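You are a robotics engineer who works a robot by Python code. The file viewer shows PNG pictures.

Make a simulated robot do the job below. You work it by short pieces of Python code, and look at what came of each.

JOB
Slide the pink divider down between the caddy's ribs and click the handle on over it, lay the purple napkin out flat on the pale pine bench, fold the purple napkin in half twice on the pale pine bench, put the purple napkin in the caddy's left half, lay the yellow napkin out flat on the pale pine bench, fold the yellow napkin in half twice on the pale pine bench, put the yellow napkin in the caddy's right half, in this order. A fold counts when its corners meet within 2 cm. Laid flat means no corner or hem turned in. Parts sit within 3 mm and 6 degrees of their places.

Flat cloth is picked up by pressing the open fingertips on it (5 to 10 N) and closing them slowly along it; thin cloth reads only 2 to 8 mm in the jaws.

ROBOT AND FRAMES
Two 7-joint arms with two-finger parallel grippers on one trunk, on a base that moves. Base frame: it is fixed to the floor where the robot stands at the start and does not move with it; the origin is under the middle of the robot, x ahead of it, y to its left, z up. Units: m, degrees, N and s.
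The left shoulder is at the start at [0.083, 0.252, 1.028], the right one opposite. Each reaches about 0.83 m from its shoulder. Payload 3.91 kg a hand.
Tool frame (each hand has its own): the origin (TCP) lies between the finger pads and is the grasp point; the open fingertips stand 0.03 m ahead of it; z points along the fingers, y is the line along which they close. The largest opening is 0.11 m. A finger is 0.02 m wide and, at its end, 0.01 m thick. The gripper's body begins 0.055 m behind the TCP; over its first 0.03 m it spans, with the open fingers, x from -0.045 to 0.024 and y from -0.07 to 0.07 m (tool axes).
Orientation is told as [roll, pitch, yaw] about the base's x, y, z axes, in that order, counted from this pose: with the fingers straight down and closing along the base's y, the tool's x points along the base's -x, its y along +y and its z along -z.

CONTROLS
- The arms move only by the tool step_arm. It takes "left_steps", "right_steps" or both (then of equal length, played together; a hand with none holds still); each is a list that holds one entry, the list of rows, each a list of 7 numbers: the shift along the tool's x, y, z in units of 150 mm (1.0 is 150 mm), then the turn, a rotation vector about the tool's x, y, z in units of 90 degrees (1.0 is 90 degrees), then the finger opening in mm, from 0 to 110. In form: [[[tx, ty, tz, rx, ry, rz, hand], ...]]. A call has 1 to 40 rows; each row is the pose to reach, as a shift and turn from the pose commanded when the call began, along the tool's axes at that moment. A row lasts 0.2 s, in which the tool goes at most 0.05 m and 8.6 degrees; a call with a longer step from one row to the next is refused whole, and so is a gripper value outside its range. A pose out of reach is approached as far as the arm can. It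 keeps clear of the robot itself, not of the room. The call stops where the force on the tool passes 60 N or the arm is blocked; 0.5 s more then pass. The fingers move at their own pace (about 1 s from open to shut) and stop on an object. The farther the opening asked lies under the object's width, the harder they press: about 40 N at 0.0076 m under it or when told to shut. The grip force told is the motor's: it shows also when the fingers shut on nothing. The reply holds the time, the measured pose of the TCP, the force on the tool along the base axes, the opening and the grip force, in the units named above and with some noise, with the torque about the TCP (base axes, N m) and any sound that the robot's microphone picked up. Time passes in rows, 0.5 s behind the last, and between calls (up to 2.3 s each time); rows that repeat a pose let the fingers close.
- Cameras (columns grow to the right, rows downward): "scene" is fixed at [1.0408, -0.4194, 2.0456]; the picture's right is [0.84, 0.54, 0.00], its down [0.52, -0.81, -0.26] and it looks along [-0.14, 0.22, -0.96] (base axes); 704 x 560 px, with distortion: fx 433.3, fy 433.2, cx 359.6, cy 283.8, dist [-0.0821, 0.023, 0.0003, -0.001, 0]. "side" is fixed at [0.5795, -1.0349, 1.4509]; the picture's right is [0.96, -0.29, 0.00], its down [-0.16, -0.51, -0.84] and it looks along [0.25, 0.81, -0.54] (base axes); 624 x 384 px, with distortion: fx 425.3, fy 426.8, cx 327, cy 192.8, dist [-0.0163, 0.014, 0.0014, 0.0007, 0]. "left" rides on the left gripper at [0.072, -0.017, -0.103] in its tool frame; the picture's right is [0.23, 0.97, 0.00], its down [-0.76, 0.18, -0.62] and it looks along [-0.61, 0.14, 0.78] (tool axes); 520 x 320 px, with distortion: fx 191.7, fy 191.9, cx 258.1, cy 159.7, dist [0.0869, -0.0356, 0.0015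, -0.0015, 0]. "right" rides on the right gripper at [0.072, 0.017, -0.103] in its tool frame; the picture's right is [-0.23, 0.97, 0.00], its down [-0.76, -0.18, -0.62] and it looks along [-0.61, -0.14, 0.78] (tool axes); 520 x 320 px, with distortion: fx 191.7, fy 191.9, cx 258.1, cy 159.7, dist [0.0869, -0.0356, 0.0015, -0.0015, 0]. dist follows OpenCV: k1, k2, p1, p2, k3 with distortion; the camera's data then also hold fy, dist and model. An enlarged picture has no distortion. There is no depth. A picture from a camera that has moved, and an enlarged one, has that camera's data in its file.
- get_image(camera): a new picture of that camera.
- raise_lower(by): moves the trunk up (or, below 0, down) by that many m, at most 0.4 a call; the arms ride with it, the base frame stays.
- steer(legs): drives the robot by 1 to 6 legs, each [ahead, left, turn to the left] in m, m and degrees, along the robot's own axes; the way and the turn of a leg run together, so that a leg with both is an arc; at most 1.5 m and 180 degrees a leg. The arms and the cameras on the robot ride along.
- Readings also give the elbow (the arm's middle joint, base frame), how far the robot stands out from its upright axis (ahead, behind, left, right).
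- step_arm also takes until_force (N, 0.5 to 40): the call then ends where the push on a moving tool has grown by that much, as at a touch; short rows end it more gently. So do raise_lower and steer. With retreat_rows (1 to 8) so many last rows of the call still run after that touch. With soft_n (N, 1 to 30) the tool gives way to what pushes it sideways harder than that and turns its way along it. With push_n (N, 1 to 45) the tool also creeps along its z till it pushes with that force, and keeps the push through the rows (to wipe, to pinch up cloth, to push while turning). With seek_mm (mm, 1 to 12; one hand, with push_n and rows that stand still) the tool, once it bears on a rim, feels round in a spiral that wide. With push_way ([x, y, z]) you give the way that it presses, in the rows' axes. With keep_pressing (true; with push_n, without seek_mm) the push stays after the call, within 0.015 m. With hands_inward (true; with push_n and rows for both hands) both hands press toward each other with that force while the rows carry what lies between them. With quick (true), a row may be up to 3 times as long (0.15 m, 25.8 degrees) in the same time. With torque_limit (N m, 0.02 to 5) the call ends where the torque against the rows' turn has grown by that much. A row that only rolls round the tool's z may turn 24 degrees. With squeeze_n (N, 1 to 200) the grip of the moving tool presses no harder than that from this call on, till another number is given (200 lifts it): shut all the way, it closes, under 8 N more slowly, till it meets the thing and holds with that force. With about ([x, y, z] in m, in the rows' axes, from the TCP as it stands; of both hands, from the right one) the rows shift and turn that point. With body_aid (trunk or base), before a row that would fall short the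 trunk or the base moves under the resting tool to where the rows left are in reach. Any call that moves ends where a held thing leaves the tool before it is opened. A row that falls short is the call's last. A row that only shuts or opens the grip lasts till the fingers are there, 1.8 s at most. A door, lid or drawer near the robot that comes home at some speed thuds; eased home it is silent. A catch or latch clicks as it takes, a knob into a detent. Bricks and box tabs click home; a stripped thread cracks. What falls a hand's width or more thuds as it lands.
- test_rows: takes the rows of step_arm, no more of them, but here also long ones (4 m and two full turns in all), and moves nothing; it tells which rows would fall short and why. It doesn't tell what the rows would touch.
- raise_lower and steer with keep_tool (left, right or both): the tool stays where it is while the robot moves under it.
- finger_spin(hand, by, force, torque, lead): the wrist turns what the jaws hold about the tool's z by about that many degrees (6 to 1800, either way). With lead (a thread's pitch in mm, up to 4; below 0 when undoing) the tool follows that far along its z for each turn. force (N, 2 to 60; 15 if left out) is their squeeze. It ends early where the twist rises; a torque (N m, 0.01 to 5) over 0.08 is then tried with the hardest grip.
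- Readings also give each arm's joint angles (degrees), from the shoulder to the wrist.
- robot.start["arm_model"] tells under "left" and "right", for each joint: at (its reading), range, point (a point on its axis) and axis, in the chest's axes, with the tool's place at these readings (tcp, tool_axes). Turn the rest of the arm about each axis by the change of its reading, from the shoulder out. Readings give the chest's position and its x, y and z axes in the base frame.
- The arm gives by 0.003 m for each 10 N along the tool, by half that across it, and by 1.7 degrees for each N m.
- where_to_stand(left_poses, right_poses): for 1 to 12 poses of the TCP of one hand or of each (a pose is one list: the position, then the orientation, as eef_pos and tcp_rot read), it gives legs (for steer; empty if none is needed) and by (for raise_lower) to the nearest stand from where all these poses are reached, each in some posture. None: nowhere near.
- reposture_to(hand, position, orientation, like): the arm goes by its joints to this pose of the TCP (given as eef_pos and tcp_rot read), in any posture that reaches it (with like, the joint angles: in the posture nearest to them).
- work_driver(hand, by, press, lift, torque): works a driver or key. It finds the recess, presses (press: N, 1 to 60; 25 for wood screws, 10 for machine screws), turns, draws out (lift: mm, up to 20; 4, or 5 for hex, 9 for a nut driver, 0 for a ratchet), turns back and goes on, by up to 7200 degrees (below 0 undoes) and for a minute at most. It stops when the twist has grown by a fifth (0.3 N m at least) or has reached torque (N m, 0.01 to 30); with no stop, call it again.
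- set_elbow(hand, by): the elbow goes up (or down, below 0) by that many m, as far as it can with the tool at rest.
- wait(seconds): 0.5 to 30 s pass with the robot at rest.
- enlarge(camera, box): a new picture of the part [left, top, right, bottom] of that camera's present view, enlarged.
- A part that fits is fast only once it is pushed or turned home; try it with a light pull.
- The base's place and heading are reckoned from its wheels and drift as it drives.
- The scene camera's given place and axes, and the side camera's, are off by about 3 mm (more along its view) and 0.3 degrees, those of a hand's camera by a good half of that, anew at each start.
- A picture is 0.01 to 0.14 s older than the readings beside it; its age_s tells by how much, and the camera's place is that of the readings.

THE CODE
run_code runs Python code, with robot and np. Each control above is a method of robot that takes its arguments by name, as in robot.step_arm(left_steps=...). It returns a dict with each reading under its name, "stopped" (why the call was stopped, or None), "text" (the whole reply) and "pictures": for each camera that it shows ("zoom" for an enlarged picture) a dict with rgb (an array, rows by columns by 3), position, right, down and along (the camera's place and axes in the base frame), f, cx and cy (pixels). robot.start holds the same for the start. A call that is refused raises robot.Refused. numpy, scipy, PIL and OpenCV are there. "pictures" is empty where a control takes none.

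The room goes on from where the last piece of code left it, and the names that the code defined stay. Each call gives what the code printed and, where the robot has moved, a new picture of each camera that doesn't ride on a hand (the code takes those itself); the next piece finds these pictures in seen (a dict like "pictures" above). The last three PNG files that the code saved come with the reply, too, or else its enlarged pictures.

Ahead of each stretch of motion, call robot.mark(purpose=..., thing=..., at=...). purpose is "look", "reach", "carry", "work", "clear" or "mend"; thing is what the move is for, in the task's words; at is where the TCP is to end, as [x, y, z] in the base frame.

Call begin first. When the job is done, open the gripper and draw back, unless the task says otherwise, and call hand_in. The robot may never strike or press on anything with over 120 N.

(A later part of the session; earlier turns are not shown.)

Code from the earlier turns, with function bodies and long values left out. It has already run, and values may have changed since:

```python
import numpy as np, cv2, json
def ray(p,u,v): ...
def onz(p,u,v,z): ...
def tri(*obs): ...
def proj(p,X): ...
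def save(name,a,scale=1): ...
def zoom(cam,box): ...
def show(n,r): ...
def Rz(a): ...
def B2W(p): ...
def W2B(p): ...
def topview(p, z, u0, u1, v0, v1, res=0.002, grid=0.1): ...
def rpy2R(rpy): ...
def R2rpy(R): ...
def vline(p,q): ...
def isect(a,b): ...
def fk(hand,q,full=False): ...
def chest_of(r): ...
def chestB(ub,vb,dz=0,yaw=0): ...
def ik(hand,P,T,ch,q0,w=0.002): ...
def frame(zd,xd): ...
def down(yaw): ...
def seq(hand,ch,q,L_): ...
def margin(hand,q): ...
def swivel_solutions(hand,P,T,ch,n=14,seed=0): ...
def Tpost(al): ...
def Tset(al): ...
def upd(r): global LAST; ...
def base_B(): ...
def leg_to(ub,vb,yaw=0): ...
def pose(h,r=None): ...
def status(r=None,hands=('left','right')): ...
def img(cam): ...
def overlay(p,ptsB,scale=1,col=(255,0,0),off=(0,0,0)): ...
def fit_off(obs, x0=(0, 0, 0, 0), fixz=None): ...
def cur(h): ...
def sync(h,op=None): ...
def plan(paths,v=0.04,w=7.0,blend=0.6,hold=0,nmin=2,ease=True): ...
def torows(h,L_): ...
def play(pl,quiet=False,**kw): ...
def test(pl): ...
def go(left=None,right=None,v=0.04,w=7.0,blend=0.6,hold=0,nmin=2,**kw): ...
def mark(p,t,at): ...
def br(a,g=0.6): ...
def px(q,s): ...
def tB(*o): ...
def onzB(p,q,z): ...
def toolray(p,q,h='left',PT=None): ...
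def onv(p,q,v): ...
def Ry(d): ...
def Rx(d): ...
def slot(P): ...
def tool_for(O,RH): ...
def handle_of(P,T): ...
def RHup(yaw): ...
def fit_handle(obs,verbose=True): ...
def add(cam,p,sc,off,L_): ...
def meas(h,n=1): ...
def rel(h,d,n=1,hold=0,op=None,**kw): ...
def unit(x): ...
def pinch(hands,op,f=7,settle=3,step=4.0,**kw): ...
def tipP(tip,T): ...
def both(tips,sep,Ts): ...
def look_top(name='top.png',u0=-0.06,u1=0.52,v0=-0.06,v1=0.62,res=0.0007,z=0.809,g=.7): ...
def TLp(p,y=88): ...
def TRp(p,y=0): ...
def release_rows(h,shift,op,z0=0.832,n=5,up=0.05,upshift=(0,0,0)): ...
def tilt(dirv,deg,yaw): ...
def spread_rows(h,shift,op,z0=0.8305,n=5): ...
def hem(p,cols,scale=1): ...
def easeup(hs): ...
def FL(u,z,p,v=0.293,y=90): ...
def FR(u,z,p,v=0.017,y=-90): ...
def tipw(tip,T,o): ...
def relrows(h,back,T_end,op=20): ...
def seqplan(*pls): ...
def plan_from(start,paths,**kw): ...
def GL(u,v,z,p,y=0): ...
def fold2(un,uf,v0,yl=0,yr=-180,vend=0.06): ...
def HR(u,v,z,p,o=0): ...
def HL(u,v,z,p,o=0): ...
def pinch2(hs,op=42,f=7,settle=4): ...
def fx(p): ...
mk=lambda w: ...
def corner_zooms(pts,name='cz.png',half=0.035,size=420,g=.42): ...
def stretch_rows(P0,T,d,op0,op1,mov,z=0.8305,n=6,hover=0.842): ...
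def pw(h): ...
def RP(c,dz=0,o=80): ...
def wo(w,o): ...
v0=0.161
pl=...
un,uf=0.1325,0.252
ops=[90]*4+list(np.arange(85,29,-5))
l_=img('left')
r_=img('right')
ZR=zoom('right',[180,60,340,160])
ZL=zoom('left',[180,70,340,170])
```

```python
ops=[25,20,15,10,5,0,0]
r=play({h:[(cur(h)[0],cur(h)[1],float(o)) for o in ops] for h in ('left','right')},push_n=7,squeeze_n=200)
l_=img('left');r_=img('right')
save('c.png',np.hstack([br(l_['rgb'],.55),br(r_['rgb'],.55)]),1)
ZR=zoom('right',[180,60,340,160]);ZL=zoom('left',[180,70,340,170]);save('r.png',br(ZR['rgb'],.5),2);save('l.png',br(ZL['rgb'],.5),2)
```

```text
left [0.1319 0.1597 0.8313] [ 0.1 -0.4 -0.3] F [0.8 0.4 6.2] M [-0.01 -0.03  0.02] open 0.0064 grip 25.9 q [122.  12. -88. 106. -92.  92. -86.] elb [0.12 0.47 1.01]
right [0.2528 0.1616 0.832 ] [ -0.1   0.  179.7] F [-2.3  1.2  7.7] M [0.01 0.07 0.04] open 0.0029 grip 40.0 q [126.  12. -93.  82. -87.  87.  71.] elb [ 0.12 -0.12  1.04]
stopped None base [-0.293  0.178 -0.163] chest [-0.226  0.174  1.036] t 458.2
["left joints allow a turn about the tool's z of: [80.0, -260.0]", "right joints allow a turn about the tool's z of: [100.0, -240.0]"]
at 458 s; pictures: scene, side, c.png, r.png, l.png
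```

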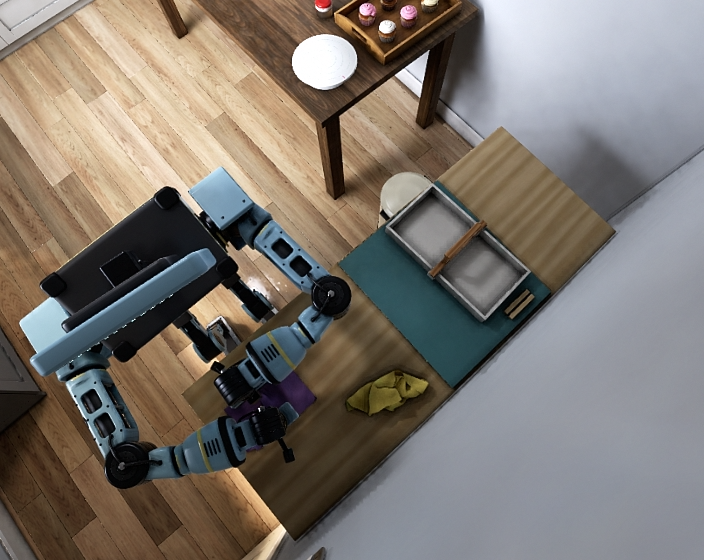

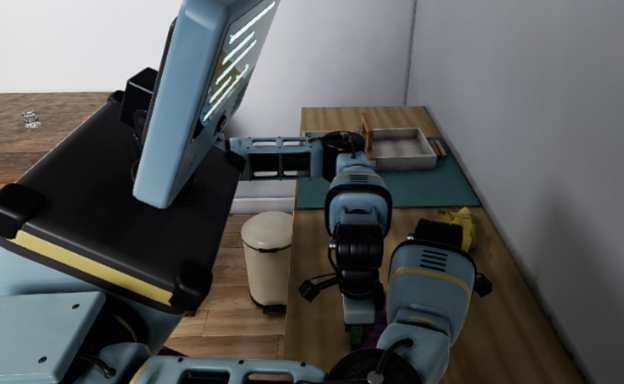

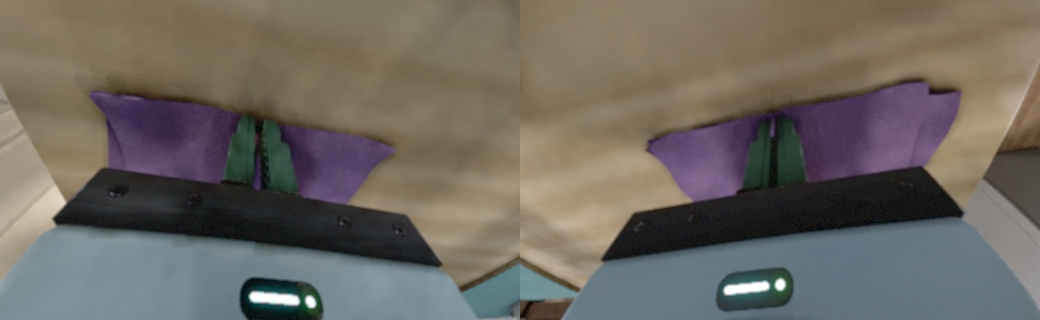

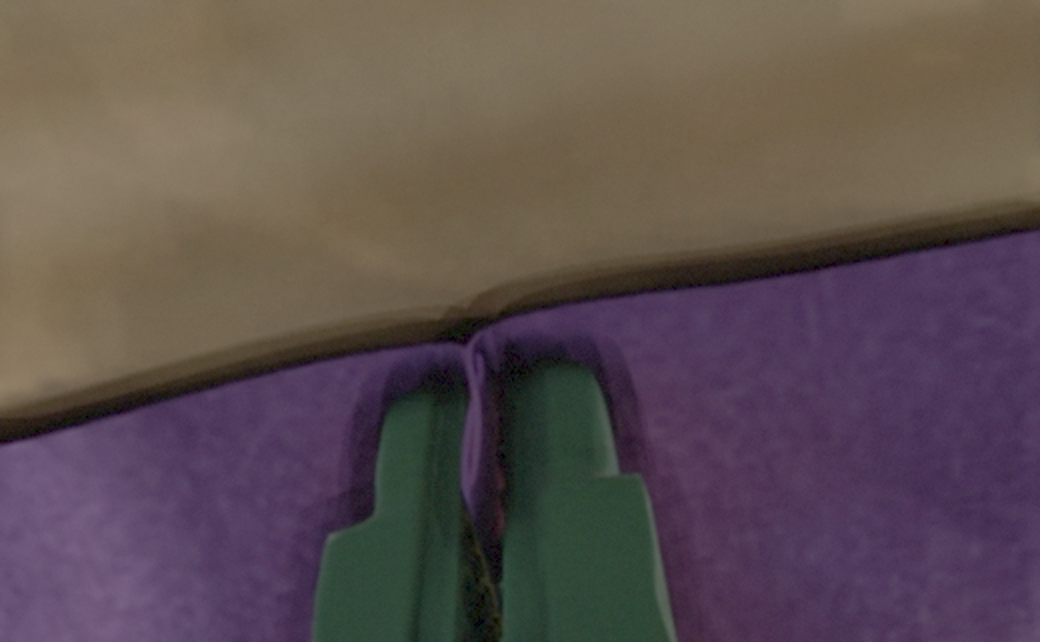

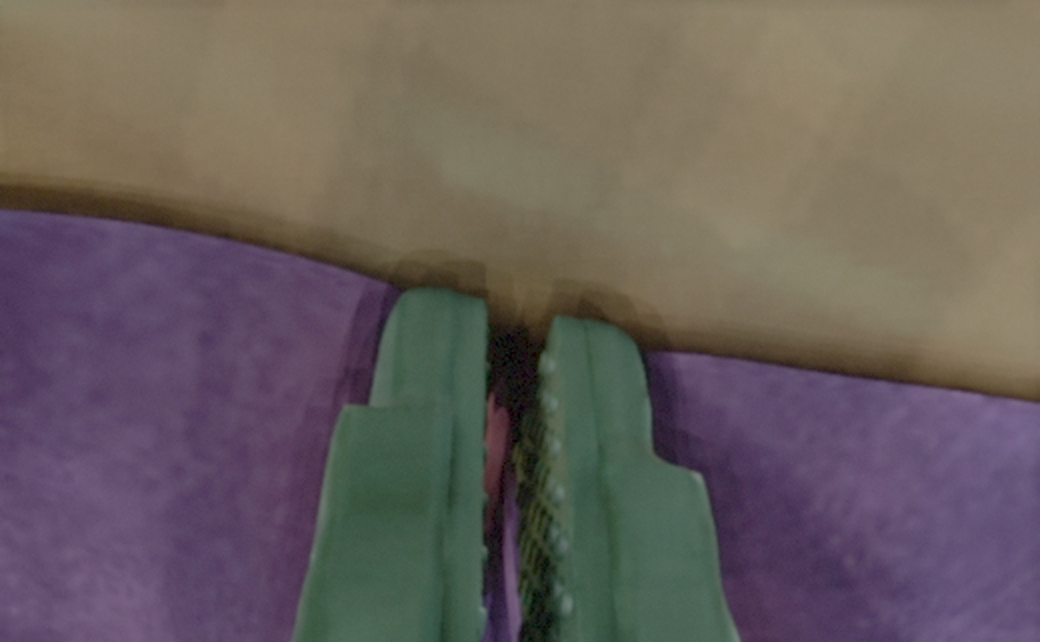

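```python
Z1=zoom('right',[370,65,460,150]);Z2=zoom('right',[110,115,200,185])
h=min(Z1['rgb'].shape[0],Z2['rgb'].shape[0])
save('c.png',np.hstack([br(Z2['rgb'],.5)[:h],br(Z1['rgb'],.5)[:h]]),1)
save('rt.png',br(topview(img('right'),0.805,0.18,0.3,-0.0,0.33,0.0003,0.02),.55))
print(robot.start['arm_model']['left'])
```

```text
{'at': [147.23, 40.11, -76.02, 97.15, -66.91, 115.16, -115.48], 'range': [[-66.0, 170.0], [-23.0, 147.0], [-147.0, 147.0], [2.0, 144.0], [-164.0, 164.0], [-115.0, 115.0], [-172.0, 172.0]], 'point': [[0.02, 0.182, 0.0], [0.02, 0.252, 0.0], [0.0613, 0.3163, 0.0642], [0.1618, 0.4441, 0.2337], [0.1828, 0.3803, 0.3115], [0.2001, 0.2097, 0.4308], [0.231, 0.2096, 0.3853]], 'axis': [[0.0, -1.0, 0.0], [-0.8408, 0.0, 0.5413], [-0.414, -0.6442, -0.6431], [0.9002, -0.1848, -0.3944], [-0.0827, 0.8166, -0.5712], [0.7464, 0.4305, 0.5074], [-0.5625, 0.0008, 0.8268]], 'slides': [False, False, False, False, False, False, False], 'tcp': [0.3069, 0.2095, 0.2737], 'tool_axes': [[-0.8268, -0.0003, -0.5625], [0.0002, 1.0, -0.0008], [0.5625, -0.0008, -0.8268]]}
at 458 s; pictures: c.png, rt.png
```

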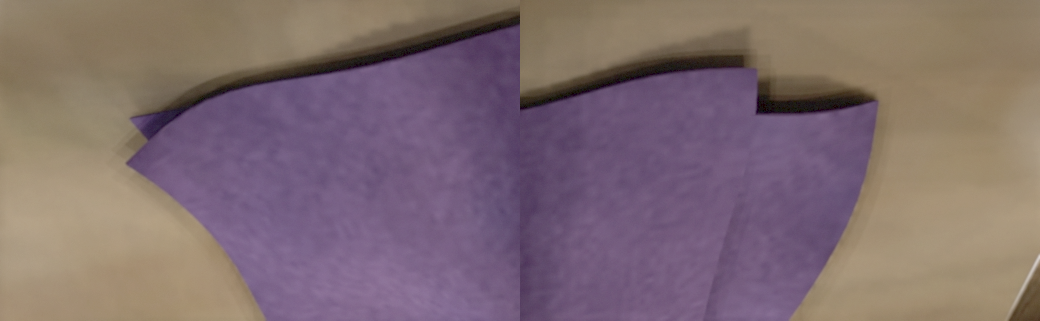

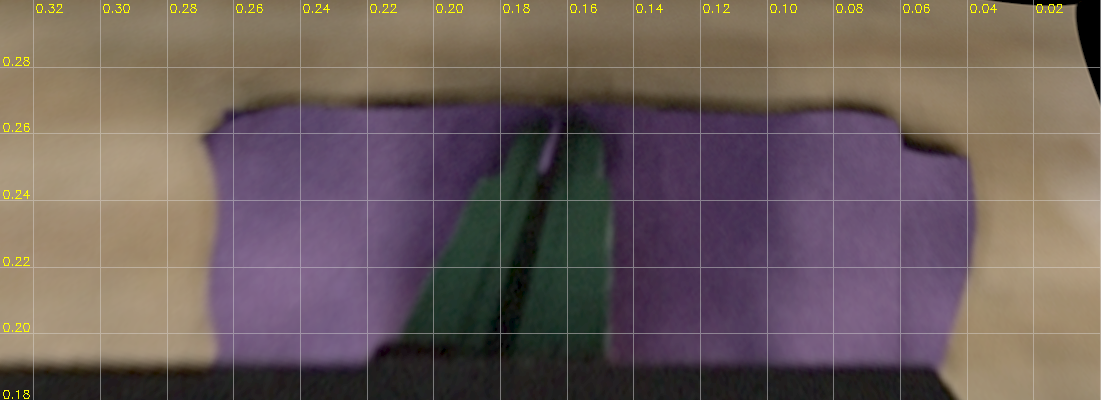

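```python
PL0=cur('left')[0].copy();PR0=cur('right')[0].copy();TL0=down(0);TR0=down(-180)
mark('mend','purple napkin',PR0)
os_=list(np.arange(8,77,6.8))+[82,88,94,94]
L=[(np.array([PL0[0],0.1585,PL0[2]]),TL0,float(o)) for o in os_]
R=[(np.array([PR0[0],0.161+(0.007*o/76 if o<=76.5 else 0.007-(o-76)/2000),PR0[2]]),TR0,float(o)) for o in os_]
r=play({'left':L,'right':R},push_n=7)
l_=img('left');r_=img('right')
save('c.png',np.hstack([br(l_['rgb'],.55),br(r_['rgb'],.55)]),1)
save('rt.png',br(topview(r_,0.805,0.18,0.3,-0.02,0.34,0.0003,0.02),.55))
```

```text
left [0.1307 0.1549 0.8317] [-0.1  0.1  0.1] F [-0.3 -1.2  7.2] M [ 0.23 -0.05  0.01] open 0.094 grip 0.2 q [122.  12. -88. 106. -92.  92. -86.] elb [0.12 0.47 1.01]
right [0.2529 0.1575 0.833 ] [   0.1    0.  -180. ] F [0.8 2.  4.9] M [0.04 0.03 0.  ] open 0.0938 grip 0.1 q [126.  12. -93.  83. -88.  88.  70.] elb [ 0.12 -0.12  1.03]
stopped None base [-0.293  0.177 -0.163] chest [-0.226  0.174  1.035] t 481.9
["left joints allow a turn about the tool's z of: [80.0, -260.0]", "right joints allow a turn about the tool's z of: [100.0, -240.0]"]
at 482 s; pictures: scene, side, c.png, rt.png
```

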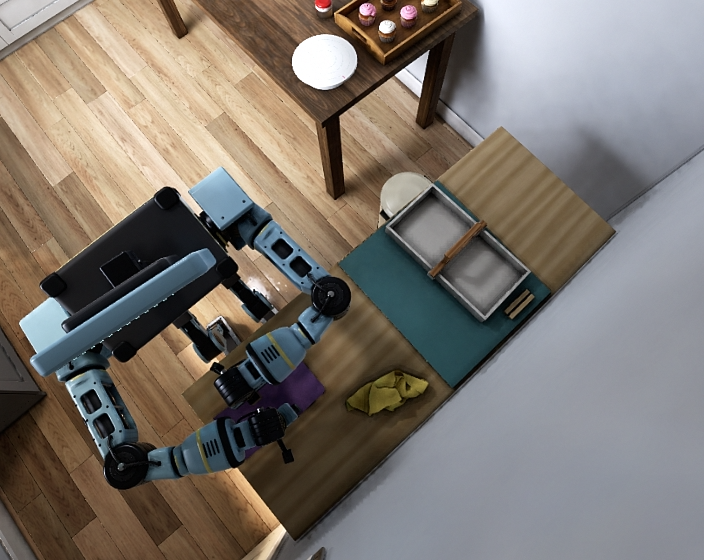

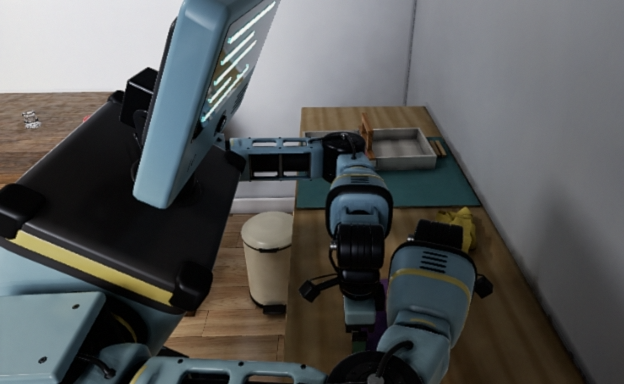

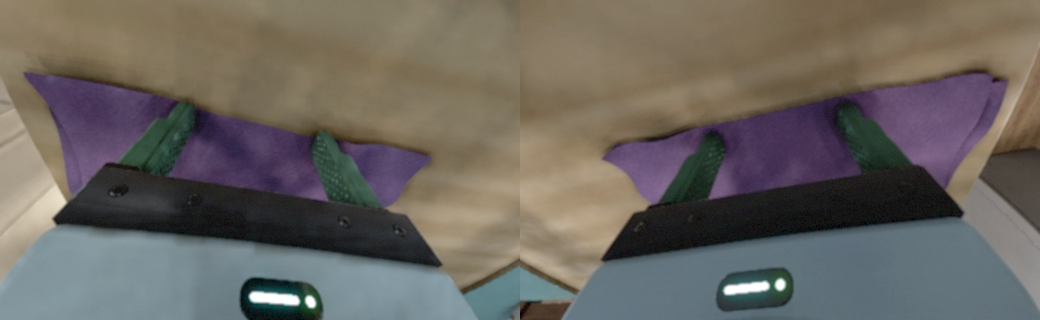

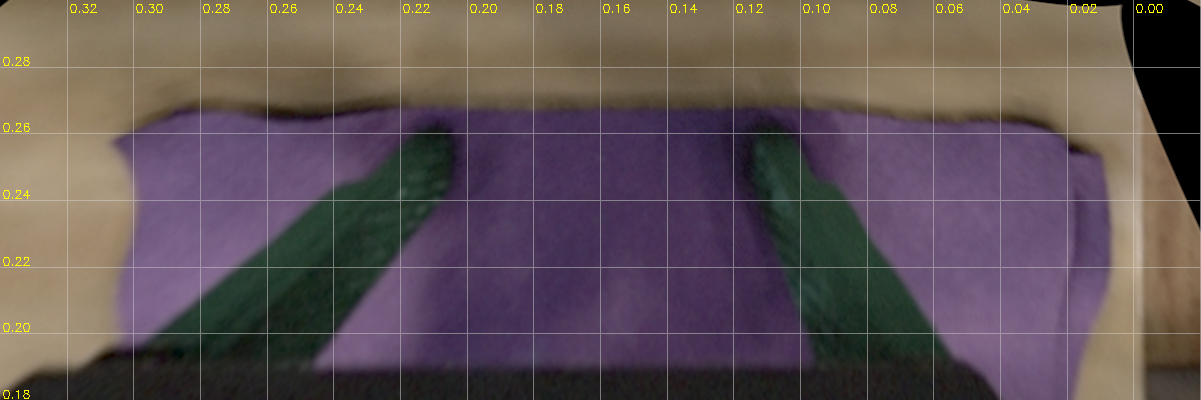

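```python
def EL(u,z,p,v,o=0,s=25): T=Ry(p)@Rx(-s)@down(90);return (tipP([u,v,z],T),T,o)
def ER(u,z,p,v,o=0,s=25): T=Ry(p)@Rx(s)@down(-90);return (tipP([u,v,z],T),T,o)
PL0=cur('left')[0];PR0=cur('right')[0]
up={'left':[(PL0+[0,0,dz],TL0,94) for dz in (0.006,0.018)],'right':[(PR0+[0,0,dz],TR0,94) for dz in (0.006,0.018)]}
pA=plan_from(up,{'left':[(np.array([0.13,0.22,0.868]),down(40),104),(np.array([0.19,0.262,0.862]),down(86),104),(np.array([0.194,0.263,0.842]),down(90),104)],
 'right':[(np.array([0.245,0.085,0.868]),down(-140),104),(np.array([0.197,0.036,0.862]),down(-94),104),(np.array([0.194,0.035,0.842]),down(-90),104)]},v=[0.04,0.04,0.015],w=8)
pA=seqplan(up,pA)
def turnrows(c0,c1,half,th1,n,z=0.838,op=104):
    L=[];R=[]
    for i in range(1,n+1):
        s=i/n;a=min(1,s/0.85);th=th1*(0.5*a+0.5*(3*a*a-2*a**3));b=np.clip((s-0.3)/0.7,0,1);b=3*b*b-2*b**3
        c=np.array([c0[0]+(c1[0]-c0[0])*b,c0[1]+(c1[1]-c0[1])*th/th1,z]);e=np.array([-np.sin(np.radians(th)),np.cos(np.radians(th)),0])
        L.append((c+half*e,down(90+th),op));R.append((c-half*e,down(-90+th),op))
    return {'left':L,'right':R}
pB=turnrows((0.194,0.149),(0.135,0.177),0.1145,90,18,z=0.842)
test(seqplan(pA,pB))
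D=0.17;vc=0.177
ws=[(-0.03,0.83,-60),(0.001,0.803,-70),(-0.01,0.86,-50),(-0.025,0.93,-20),(0.015,0.93,0),(0.08,0.875,15),(0.14,0.815,28)]
pC=plan({'left':[(np.array([0.15,0.28,0.9]),down(60),60)]+[EL(u+D,z,p_,vc+0.06) for u,z,p_ in ws],'right':[(np.array([0.2,0.05,0.9]),down(-120),60)]+[ER(u+D,z,p_,vc-0.06) for u,z,p_ in ws]},v=0.1,w=20)
test(pC)
```

```text
35 rows: every row is in reach
15 rows: left hand would fall short: row 7, 8, 9, 10 (row 7: joint 4 at its end (1 is at the shoulder); short by 0.007 m and 6.0 degrees; another posture of the arm reaches the last pose; with body_aid the robot looks for a place from which the rows are in reach)
right hand would fall short: row 7, 8, 9, 10 (row 7: joint 4 at its end (1 is at the shoulder); short by 0.004 m and 2.0 degrees; another posture of the arm reaches the last pose; with body_aid the robot looks for a place from which the rows are in reach)
at 482 s; pictures: scene, side
```

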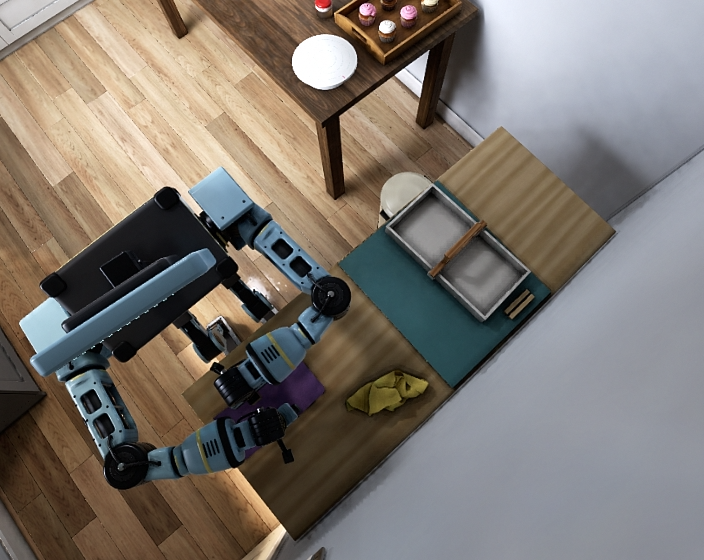

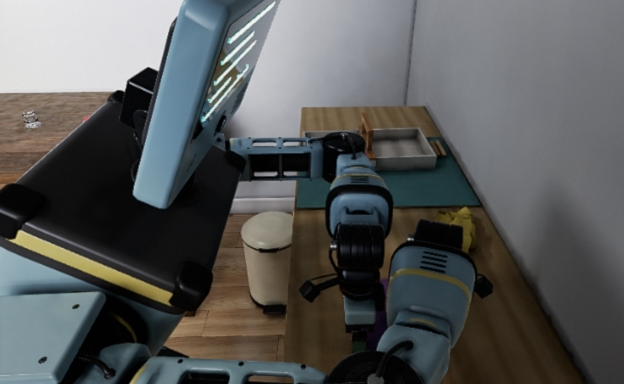

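```python
for D,dz in ((0.20,0),(0.23,0),(0.17,-0.06),(0.2,-0.06)):
    ws=[(-0.03,0.85,-55),(-0.035,0.815,-70),(0.001,0.803,-70),(-0.01,0.86,-50),(-0.025,0.93,-20),(0.015,0.93,0),(0.08,0.875,15),(0.14,0.815,28),(0.17,0.85,28)]
    pC=plan({'left':[(np.array([0.15,0.28,0.9]),down(60),60)]+[EL(u+D,z+dz,p_,vc+0.06) for u,z,p_ in ws],'right':[(np.array([0.2,0.05,0.9]),down(-120),60)]+[ER(u+D,z+dz,p_,vc-0.06) for u,z,p_ in ws]},v=0.04,w=10,blend=0.2)
    print(D,dz);test(pC)
```

```text
0.2 0
31 rows: left hand would fall short: row 14, 15, 16, 17, 18, 29, 30, 31 (row 14: joint 4 at its end (1 is at the shoulder); short by 0.003 m and 4.0 degrees; no clear posture reaches the last pose from here; it does with the base 0.1 m ahead and 0.0 to the left; it does with the tool turned by [-2.0, -28.0, 11.0] degrees about the base axes; with body_aid the robot looks for a place from which the rows are in reach)
right hand would fall short: row 14, 15, 16, 17, 18, 29, 30, 31 (row 14: joint 4 at its end (1 is at the shoulder); short by 0.003 m and 3.0 degrees; no clear posture reaches the last pose from here; it does with the base 0.1 m ahead and 0.0 to the left; it does with the tool turned by [9.0, -22.0, -18.0] degrees about the base axes; with body_aid the robot looks for a place from which the rows are in reach)
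0.23 0
31 rows: left hand would fall short: row 15, 16, 17, 18, 29, 30, 31 (row 15: joint 5 at its end (1 is at the shoulder); short by 0.005 m and 3.0 degrees; no clear posture reaches the last pose from here; it does with the base 0.1 m ahead and 0.0 to the left and the trunk moved by -0.15; with body_aid the robot looks for a place from which the rows are in reach)
right hand would fall short: row 15, 16, 17, 18, 29, 30, 31 (row 15: joint 5 at its end (1 is at the shoulder); short by 0.007 m and 4.0 degrees; no clear posture reaches the last pose from here; it does with the base 0.1 m ahead and 0.0 to the left and the trunk moved by -0.15; with body_aid the robot looks for a place from which the rows are in reach)
0.17 -0.06
31 rows: left hand would fall short: row 13, 14, 15, 16, 17, 18, 19, 30, 31 (row 13: joint 4 at its end (1 is at the shoulder); short by 0.007 m and 4.0 degrees; the last pose is in reach with the trunk moved by -0.05 m; with body_aid the robot looks for a place from which the rows are in reach)
right hand would fall short: row 14, 15, 16, 17, 18, 19, 30, 31 (row 14: joint 4 at its end (1 is at the shoulder); short by 0.019 m and 10.0 degrees; the last pose is in reach with the trunk moved by -0.05 m; with body_aid the robot looks for a place from which the rows are in reach)
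0.2 -0.06
31 rows: left hand would fall short: row 15, 16, 17, 18, 19, 29, 30, 31 (row 15: joint 4, 5 at its end (1 is at the shoulder); short by 0.022 m and 10.0 degrees; no clear posture reaches the last pose from here; it does with the base 0.1 m ahead and 0.0 to the left; it does with the tool turned by [-2.0, -28.0, 11.0] degrees about the base axes; with body_aid the robot looks for a place from which the rows are in reach)
right hand would fall short: row 14, 15, 16, 17, 18, 19, 29, 30, 31 (row 14: joint 5 at its end (1 is at the shoulder); short by 0.003 m and 2.0 degrees; the last pose is in reach with the trunk moved by -0.2 m; with body_aid the robot looks for a place from which the rows are in reach)
at 482 s; pictures: scene, side
```

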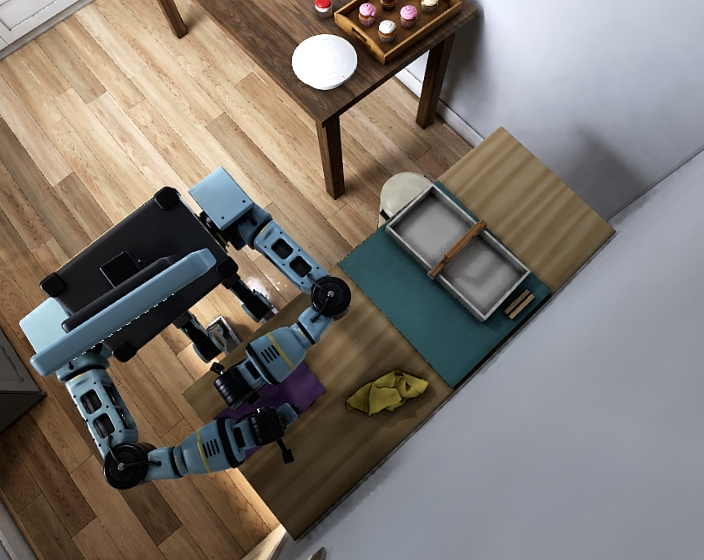

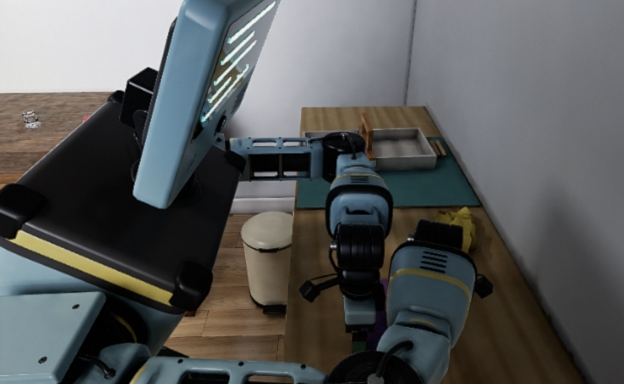

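```python
import re
def short(pl):
    args={h+'_steps':[torows(h,L_[:40])] for h,L_ in pl.items()}
    t=robot.test_rows(**args)['text']
    if 'every row' in t: return 'OK'
    return ' | '.join(re.sub(r'; (the last|no clear|another|with body).*','',x).replace(' would fall short','').replace('(1 is at the shoulder)','') for x in t.split('\n'))
def listpl(L,R): return {'left':L,'right':R}
for D,dz,pg,s in ((0.2,0,-55,25),(0.2,0,-60,25),(0.2,0,-60,40),(0.18,0,-60,40),(0.2,0.08,-65,25),(0.2,0.15,-70,25),(0.18,0.08,-65,35),(0.16,0,-55,40)):
    ws=[(-0.01,0.88,-40),(-0.035,0.825,pg),(0.001,0.803,pg),(-0.01,0.86,-45),(-0.025,0.93,-20),(0.015,0.93,0),(0.08,0.875,15),(0.14,0.815,25)]
    L=[(np.array([0.15,0.28,0.9]),down(60),60)]+[EL(u+D,z+dz,p_,vc+0.06,s=s) for u,z,p_ in ws]
    R=[(np.array([0.2,0.05,0.9]),down(-120),60)]+[ER(u+D,z+dz,p_,vc-0.06,s=s) for u,z,p_ in ws]
    print(D,dz,pg,s,short(listpl(L,R)))
```

```text
0.2 0 -55 25 left hand: row 3, 4 (row 3: joint 4 at its end ; short by 0.02 m and 4.0 degrees | right hand: row 3, 4 (row 3: joint 4 at its end ; short by 0.017 m and 4.0 degrees
0.2 0 -60 25 left hand: row 3, 4 (row 3: joint 4 at its end ; short by 0.031 m and 9.0 degrees | right hand: row 3, 4 (row 3: joint 4 at its end ; short by 0.028 m and 9.0 degrees
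0.2 0 -60 40 OK
0.18 0 -60 40 left hand: row 3 (row 3: joint 4 at its end ; short by 0.04 m and 12.0 degrees | right hand: row 3 (row 3: joint 4 at its end ; short by 0.042 m and 13.0 degrees
0.2 0.08 -65 25 left hand: row 3, 4 (row 3: joint 4 at its end ; short by 0.04 m and 15.0 degrees | right hand: row 3, 4 (row 3: joint 4 at its end ; short by 0.04 m and 15.0 degrees
0.2 0.15 -70 25 left hand: row 3, 4, 5, 9 (row 3: joint 4 at its end ; short by 0.034 m and 14.0 degrees | right hand: row 3, 4, 5, 9 (row 3: joint 4 at its end ; short by 0.034 m and 15.0 degrees
0.18 0.08 -65 35 left hand: row 3, 4, 5 (row 3: joint 4 at its end ; short by 0.052 m and 20.0 degrees | right hand: row 3, 4, 5 (row 3: joint 4 at its end ; short by 0.053 m and 20.0 degrees
0.16 0 -55 40 left hand: row 3, 5 (row 3: joint 4 at its end ; short by 0.064 m and 15.0 degrees | right hand: row 3, 5 (row 3: joint 4 at its end ; short by 0.064 m and 16.0 degrees
at 482 s; pictures: scene, side
```

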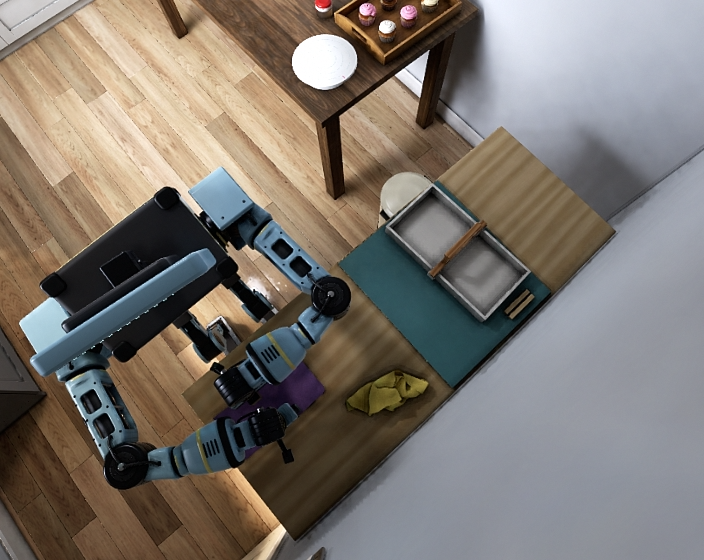

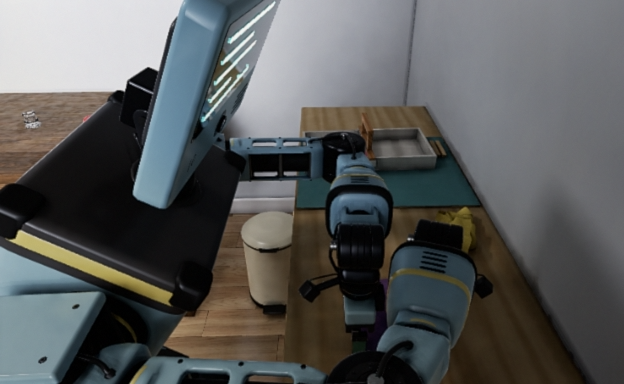

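```python
for D,dz,pg,s in ((0.22,0,-60,30),(0.215,0,-60,35),(0.23,0,-60,25),(0.23,0,-65,30),(0.26,0,-65,25),(0.28,0,-70,25),(0.28,0,-75,30),(0.3,0.1,-80,25),(0.22,-0.05,-60,30),(0.21,0,-65,40),(0.21,0,-70,45)):
    ws=[(-0.01,0.88,-40),(-0.03,0.82,pg),(0.001,0.803,pg),(-0.01,0.86,-45),(-0.025,0.93,-20),(0.015,0.93,0),(0.08,0.875,15),(0.14,0.815,22)]
    L=[(np.array([0.15,0.28,0.9]),down(60),60)]+[EL(u+D,z+dz,p_,vc+0.06,s=s) for u,z,p_ in ws]
    R=[(np.array([0.2,0.05,0.9]),down(-120),60)]+[ER(u+D,z+dz,p_,vc-0.06,s=s) for u,z,p_ in ws]
    print(D,dz,pg,s,short(listpl(L,R)))
```

```text
0.22 0 -60 30 left hand: row 3, 9 (row 3: joint 5 at its end ; short by 0.009 m and 3.0 degrees | right hand: row 3, 4, 9 (row 3: joint 5 at its end ; short by 0.017 m and 5.0 degrees
0.215 0 -60 35 OK
0.23 0 -60 25 left hand: row 3, 4, 9 (row 3: joint 5 at its end ; short by 0.015 m and 4.0 degrees | right hand: row 3, 4, 9 (row 3: joint 5 at its end ; short by 0.017 m and 5.0 degrees
0.23 0 -65 30 left hand: row 3, 9 (row 3: joint 5 at its end ; short by 0.016 m and 5.0 degrees | right hand: row 3, 4, 9 (row 3: joint 5 at its end ; short by 0.024 m and 9.0 degrees
0.26 0 -65 25 left hand: row 3, 4, 9 (row 3: joint 5 at its end ; short by 0.02 m and 7.0 degrees | right hand: row 3, 4, 5, 9 (row 3: joint 5 at its end ; short by 0.024 m and 9.0 degrees
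0.28 0 -70 25 left hand: row 3, 4, 5, 9 (row 3: joint 5 at its end ; short by 0.027 m and 11.0 degrees | right hand: row 3, 4, 5, 9 (row 3: joint 5 at its end ; short by 0.029 m and 13.0 degrees
0.28 0 -75 30 left hand: row 9 (row 9: the arm is stretched; short by 0.067 m and 6.0 degrees | right hand: row 3, 4, 9 (row 3: joint 5 at its end ; short by 0.028 m and 14.0 degrees
0.3 0.1 -80 25 left hand: row 3, 4, 5, 8, 9 (row 3: joint 5 at its end ; short by 0.019 m and 10.0 degrees | right hand: row 3, 4, 5, 8, 9 (row 3: joint 5 at its end ; short by 0.021 m and 11.0 degrees
0.22 -0.05 -60 30 left hand: row 3, 9 (row 3: joint 5 at its end ; short by 0.021 m and 6.0 degrees | right hand: row 3, 4, 9 (row 3: joint 5 at its end ; short by 0.031 m and 10.0 degrees
0.21 0 -65 40 OK
0.21 0 -70 45 OK
at 482 s; pictures: scene, side
```

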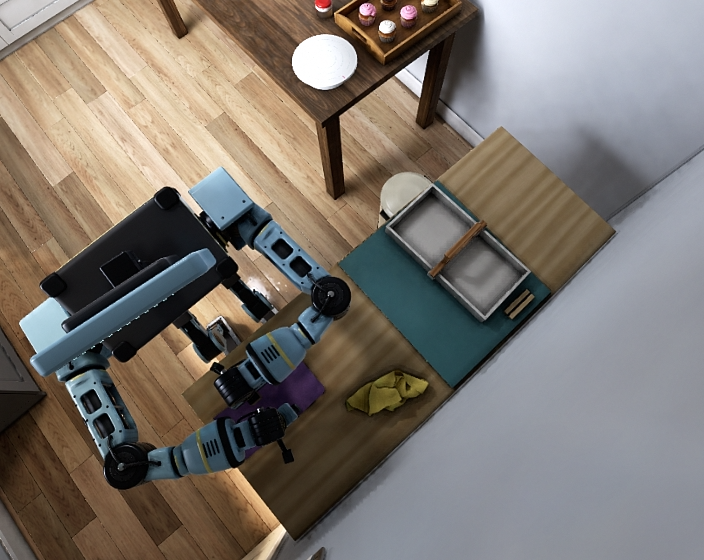

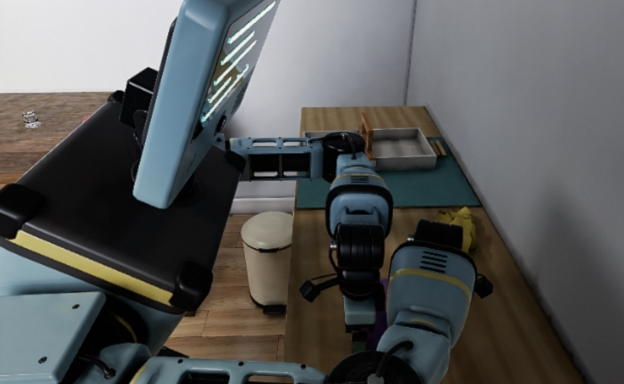

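```python
mark('reach','purple napkin',[0.194,0.263,0.832])
r=play(pA)
l_=img('left');r_=img('right')
save('lt.png',br(topview(l_,0.806,0.09,0.30,0.16,0.34,0.0003,0.02),.55))
save('rt.png',br(topview(r_,0.806,0.09,0.30,-0.02,0.14,0.0003,0.02),.55))
```

```text
left [0.1973 0.2647 0.8366] [ 0.2 -0.1 89.9] F [-1.1 -0.4  0.5] M [-0.   -0.02  0.  ] open 0.1045 grip 0.1 q [123.  28. -86. 105. -91.  93. -13.] elb [0.1  0.56 1.01]
right [0.1944 0.0368 0.8372] [  0.1  -0.3 -90. ] F [ 1.3 -0.2 -0.2] M [-0.01 -0.03  0.  ] open 0.104 grip 0.1 q [126.  36. -91. 110. -89.  90. -16.] elb [ 0.08 -0.25  1.03]
stopped None base [-0.293  0.177 -0.163] chest [-0.226  0.174  1.032] t 485.8
["left joints allow a turn about the tool's z of: [150.0, -180.0]", "right joints allow a turn about the tool's z of: [190.0, -150.0]"]
at 486 s; pictures: scene, side, lt.png, rt.png
```

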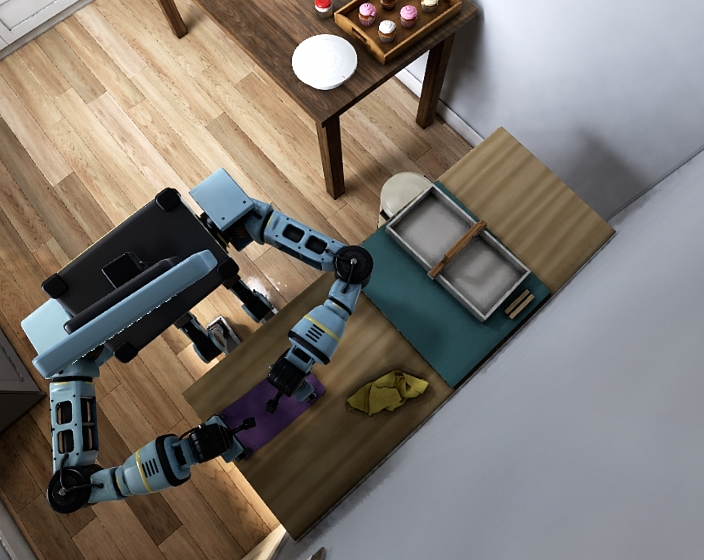

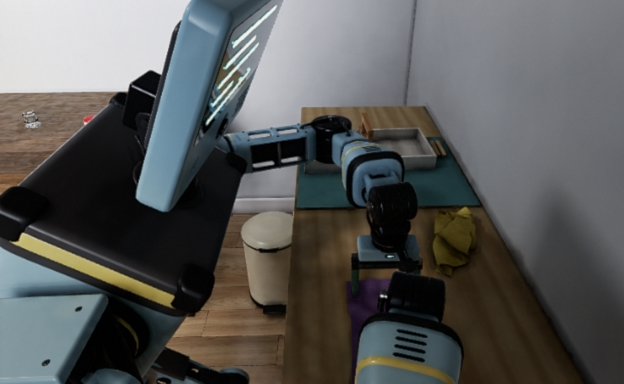

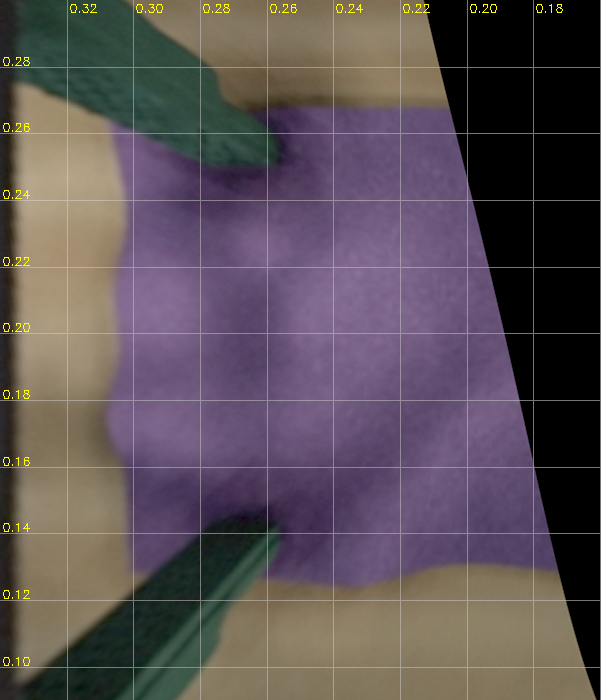

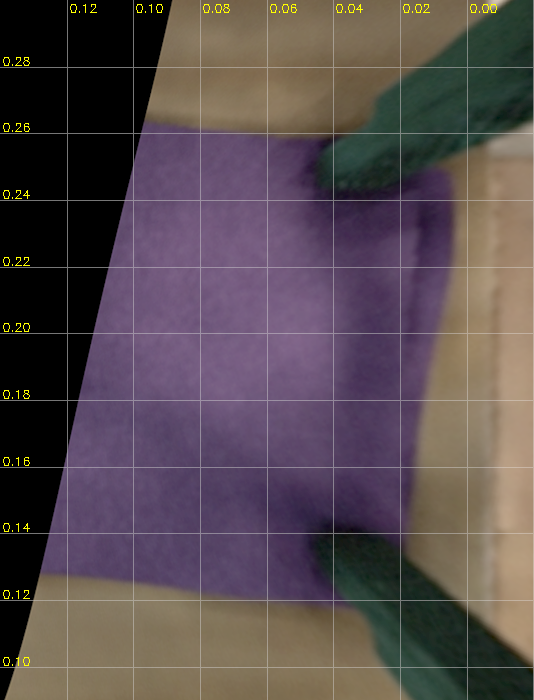

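```python
mark('work','purple napkin',[0.017,vc,0.832])
pl0=np.array([0.196,0.2645]);pr0=np.array([0.1875,0.036])
c0=(pl0+pr0)/2;half=np.linalg.norm(pl0-pr0)/2;th0=np.degrees(np.arctan2(-(pl0-pr0)[0],(pl0-pr0)[1]));print(c0,half,th0)
def turnrows(c0,c1,half,th0,th1,n,z=0.838,op=104,settle=4):
    L=[];R=[]
    for i in [0]*settle+list(range(1,n+1))+[n]:
        s=i/n;a=min(1,s/0.85);f=0.5*a+0.5*(3*a*a-2*a**3);th=th0+(th1-th0)*f;b=np.clip((s-0.3)/0.7,0,1);b=3*b*b-2*b**3
        c=np.array([c0[0]+(c1[0]-c0[0])*b,c0[1]+(c1[1]-c0[1])*f,z]);e=np.array([-np.sin(np.radians(th)),np.cos(np.radians(th)),0]);hh=half+0.0005*min(1,3*s)
        L.append((c+hh*e,down(90+th-th0),op));R.append((c-hh*e,down(-90+th-th0),op))
    return {'left':L,'right':R}
pB=turnrows(c0,(0.0175+half,vc),half,th0,90,20,z=0.841)
print(short(pB))
r=play(pB,push_n=7)
l_=img('left');r_=img('right')
save('c.png',np.hstack([br(l_['rgb'],.55),br(r_['rgb'],.55)]),1)
p=look_top(name='top.png',u0=-0.08,u1=0.36,v0=0.0,v1=0.40,res=0.0005)
```

```text
[0.1918 0.1502] 0.11432902081274028 -2.1303705596612446
OK
left [0.0197 0.1795 0.8317] [   0.    -0.1 -178. ] F [2.2 0.1 6.8] M [ 0.16 -0.02 -0.04] open 0.1045 grip 0.1 q [119.  12. -85. 128. -92.  96. 117.] elb [0.12 0.47 0.99]
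right [0.2483 0.1774 0.8315] [ 0.  -0.1  1.8] F [ 1.4 -0.6  7.5] M [ 0.05 -0.08 -0.05] open 0.104 grip 0.0 q [ 124.   10.  -90.   82.  -90.   90. -110.] elb [ 0.12 -0.11  1.02]
stopped None base [-0.293  0.177 -0.163] chest [-0.226  0.174  1.032] t 491.2
["left joints allow a turn about the tool's z of: [280.0, -50.0]", "right joints allow a turn about the tool's z of: [280.0, -60.0]"]
at 491 s; pictures: scene, side, c.png, top.png
```

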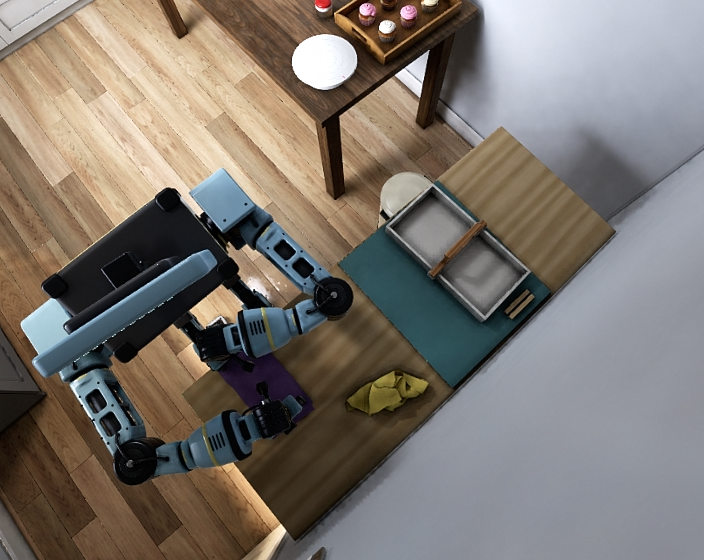

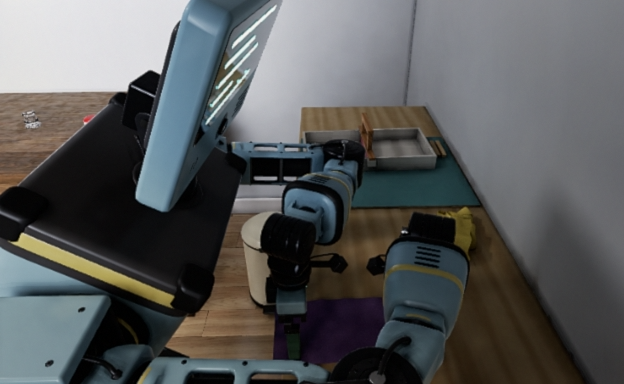

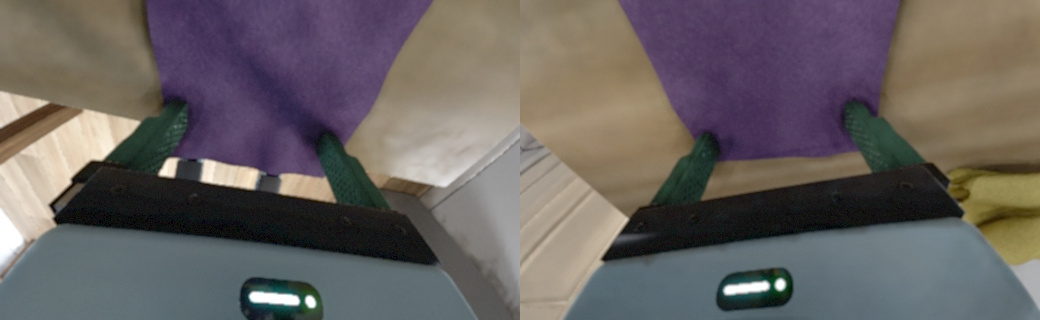

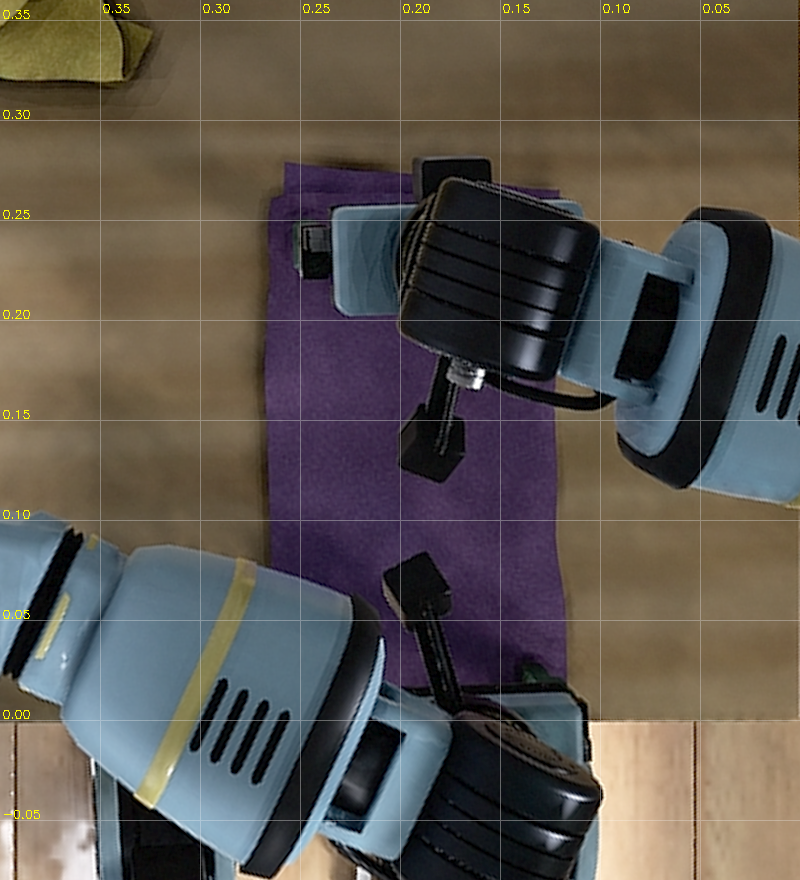

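```python
corner_zooms([(0.268,0.26),(0.262,0.125)],size=500)
sD=proj(img('side'),[B2W([0.0,0.19,0.809])])[0];print(sD)
save('s.png',br(zoom('side',[sD[0]-55,sD[1]-42,sD[0]+55,sD[1]+42])['rgb'],.45),1.5)
ZL=zoom('left',[130,110,360,200]);save('l.png',br(ZL['rgb'],.5),2)
```

```text
[284.2006 325.3964]
at 491 s; pictures: cz.png, s.png, l.png
```

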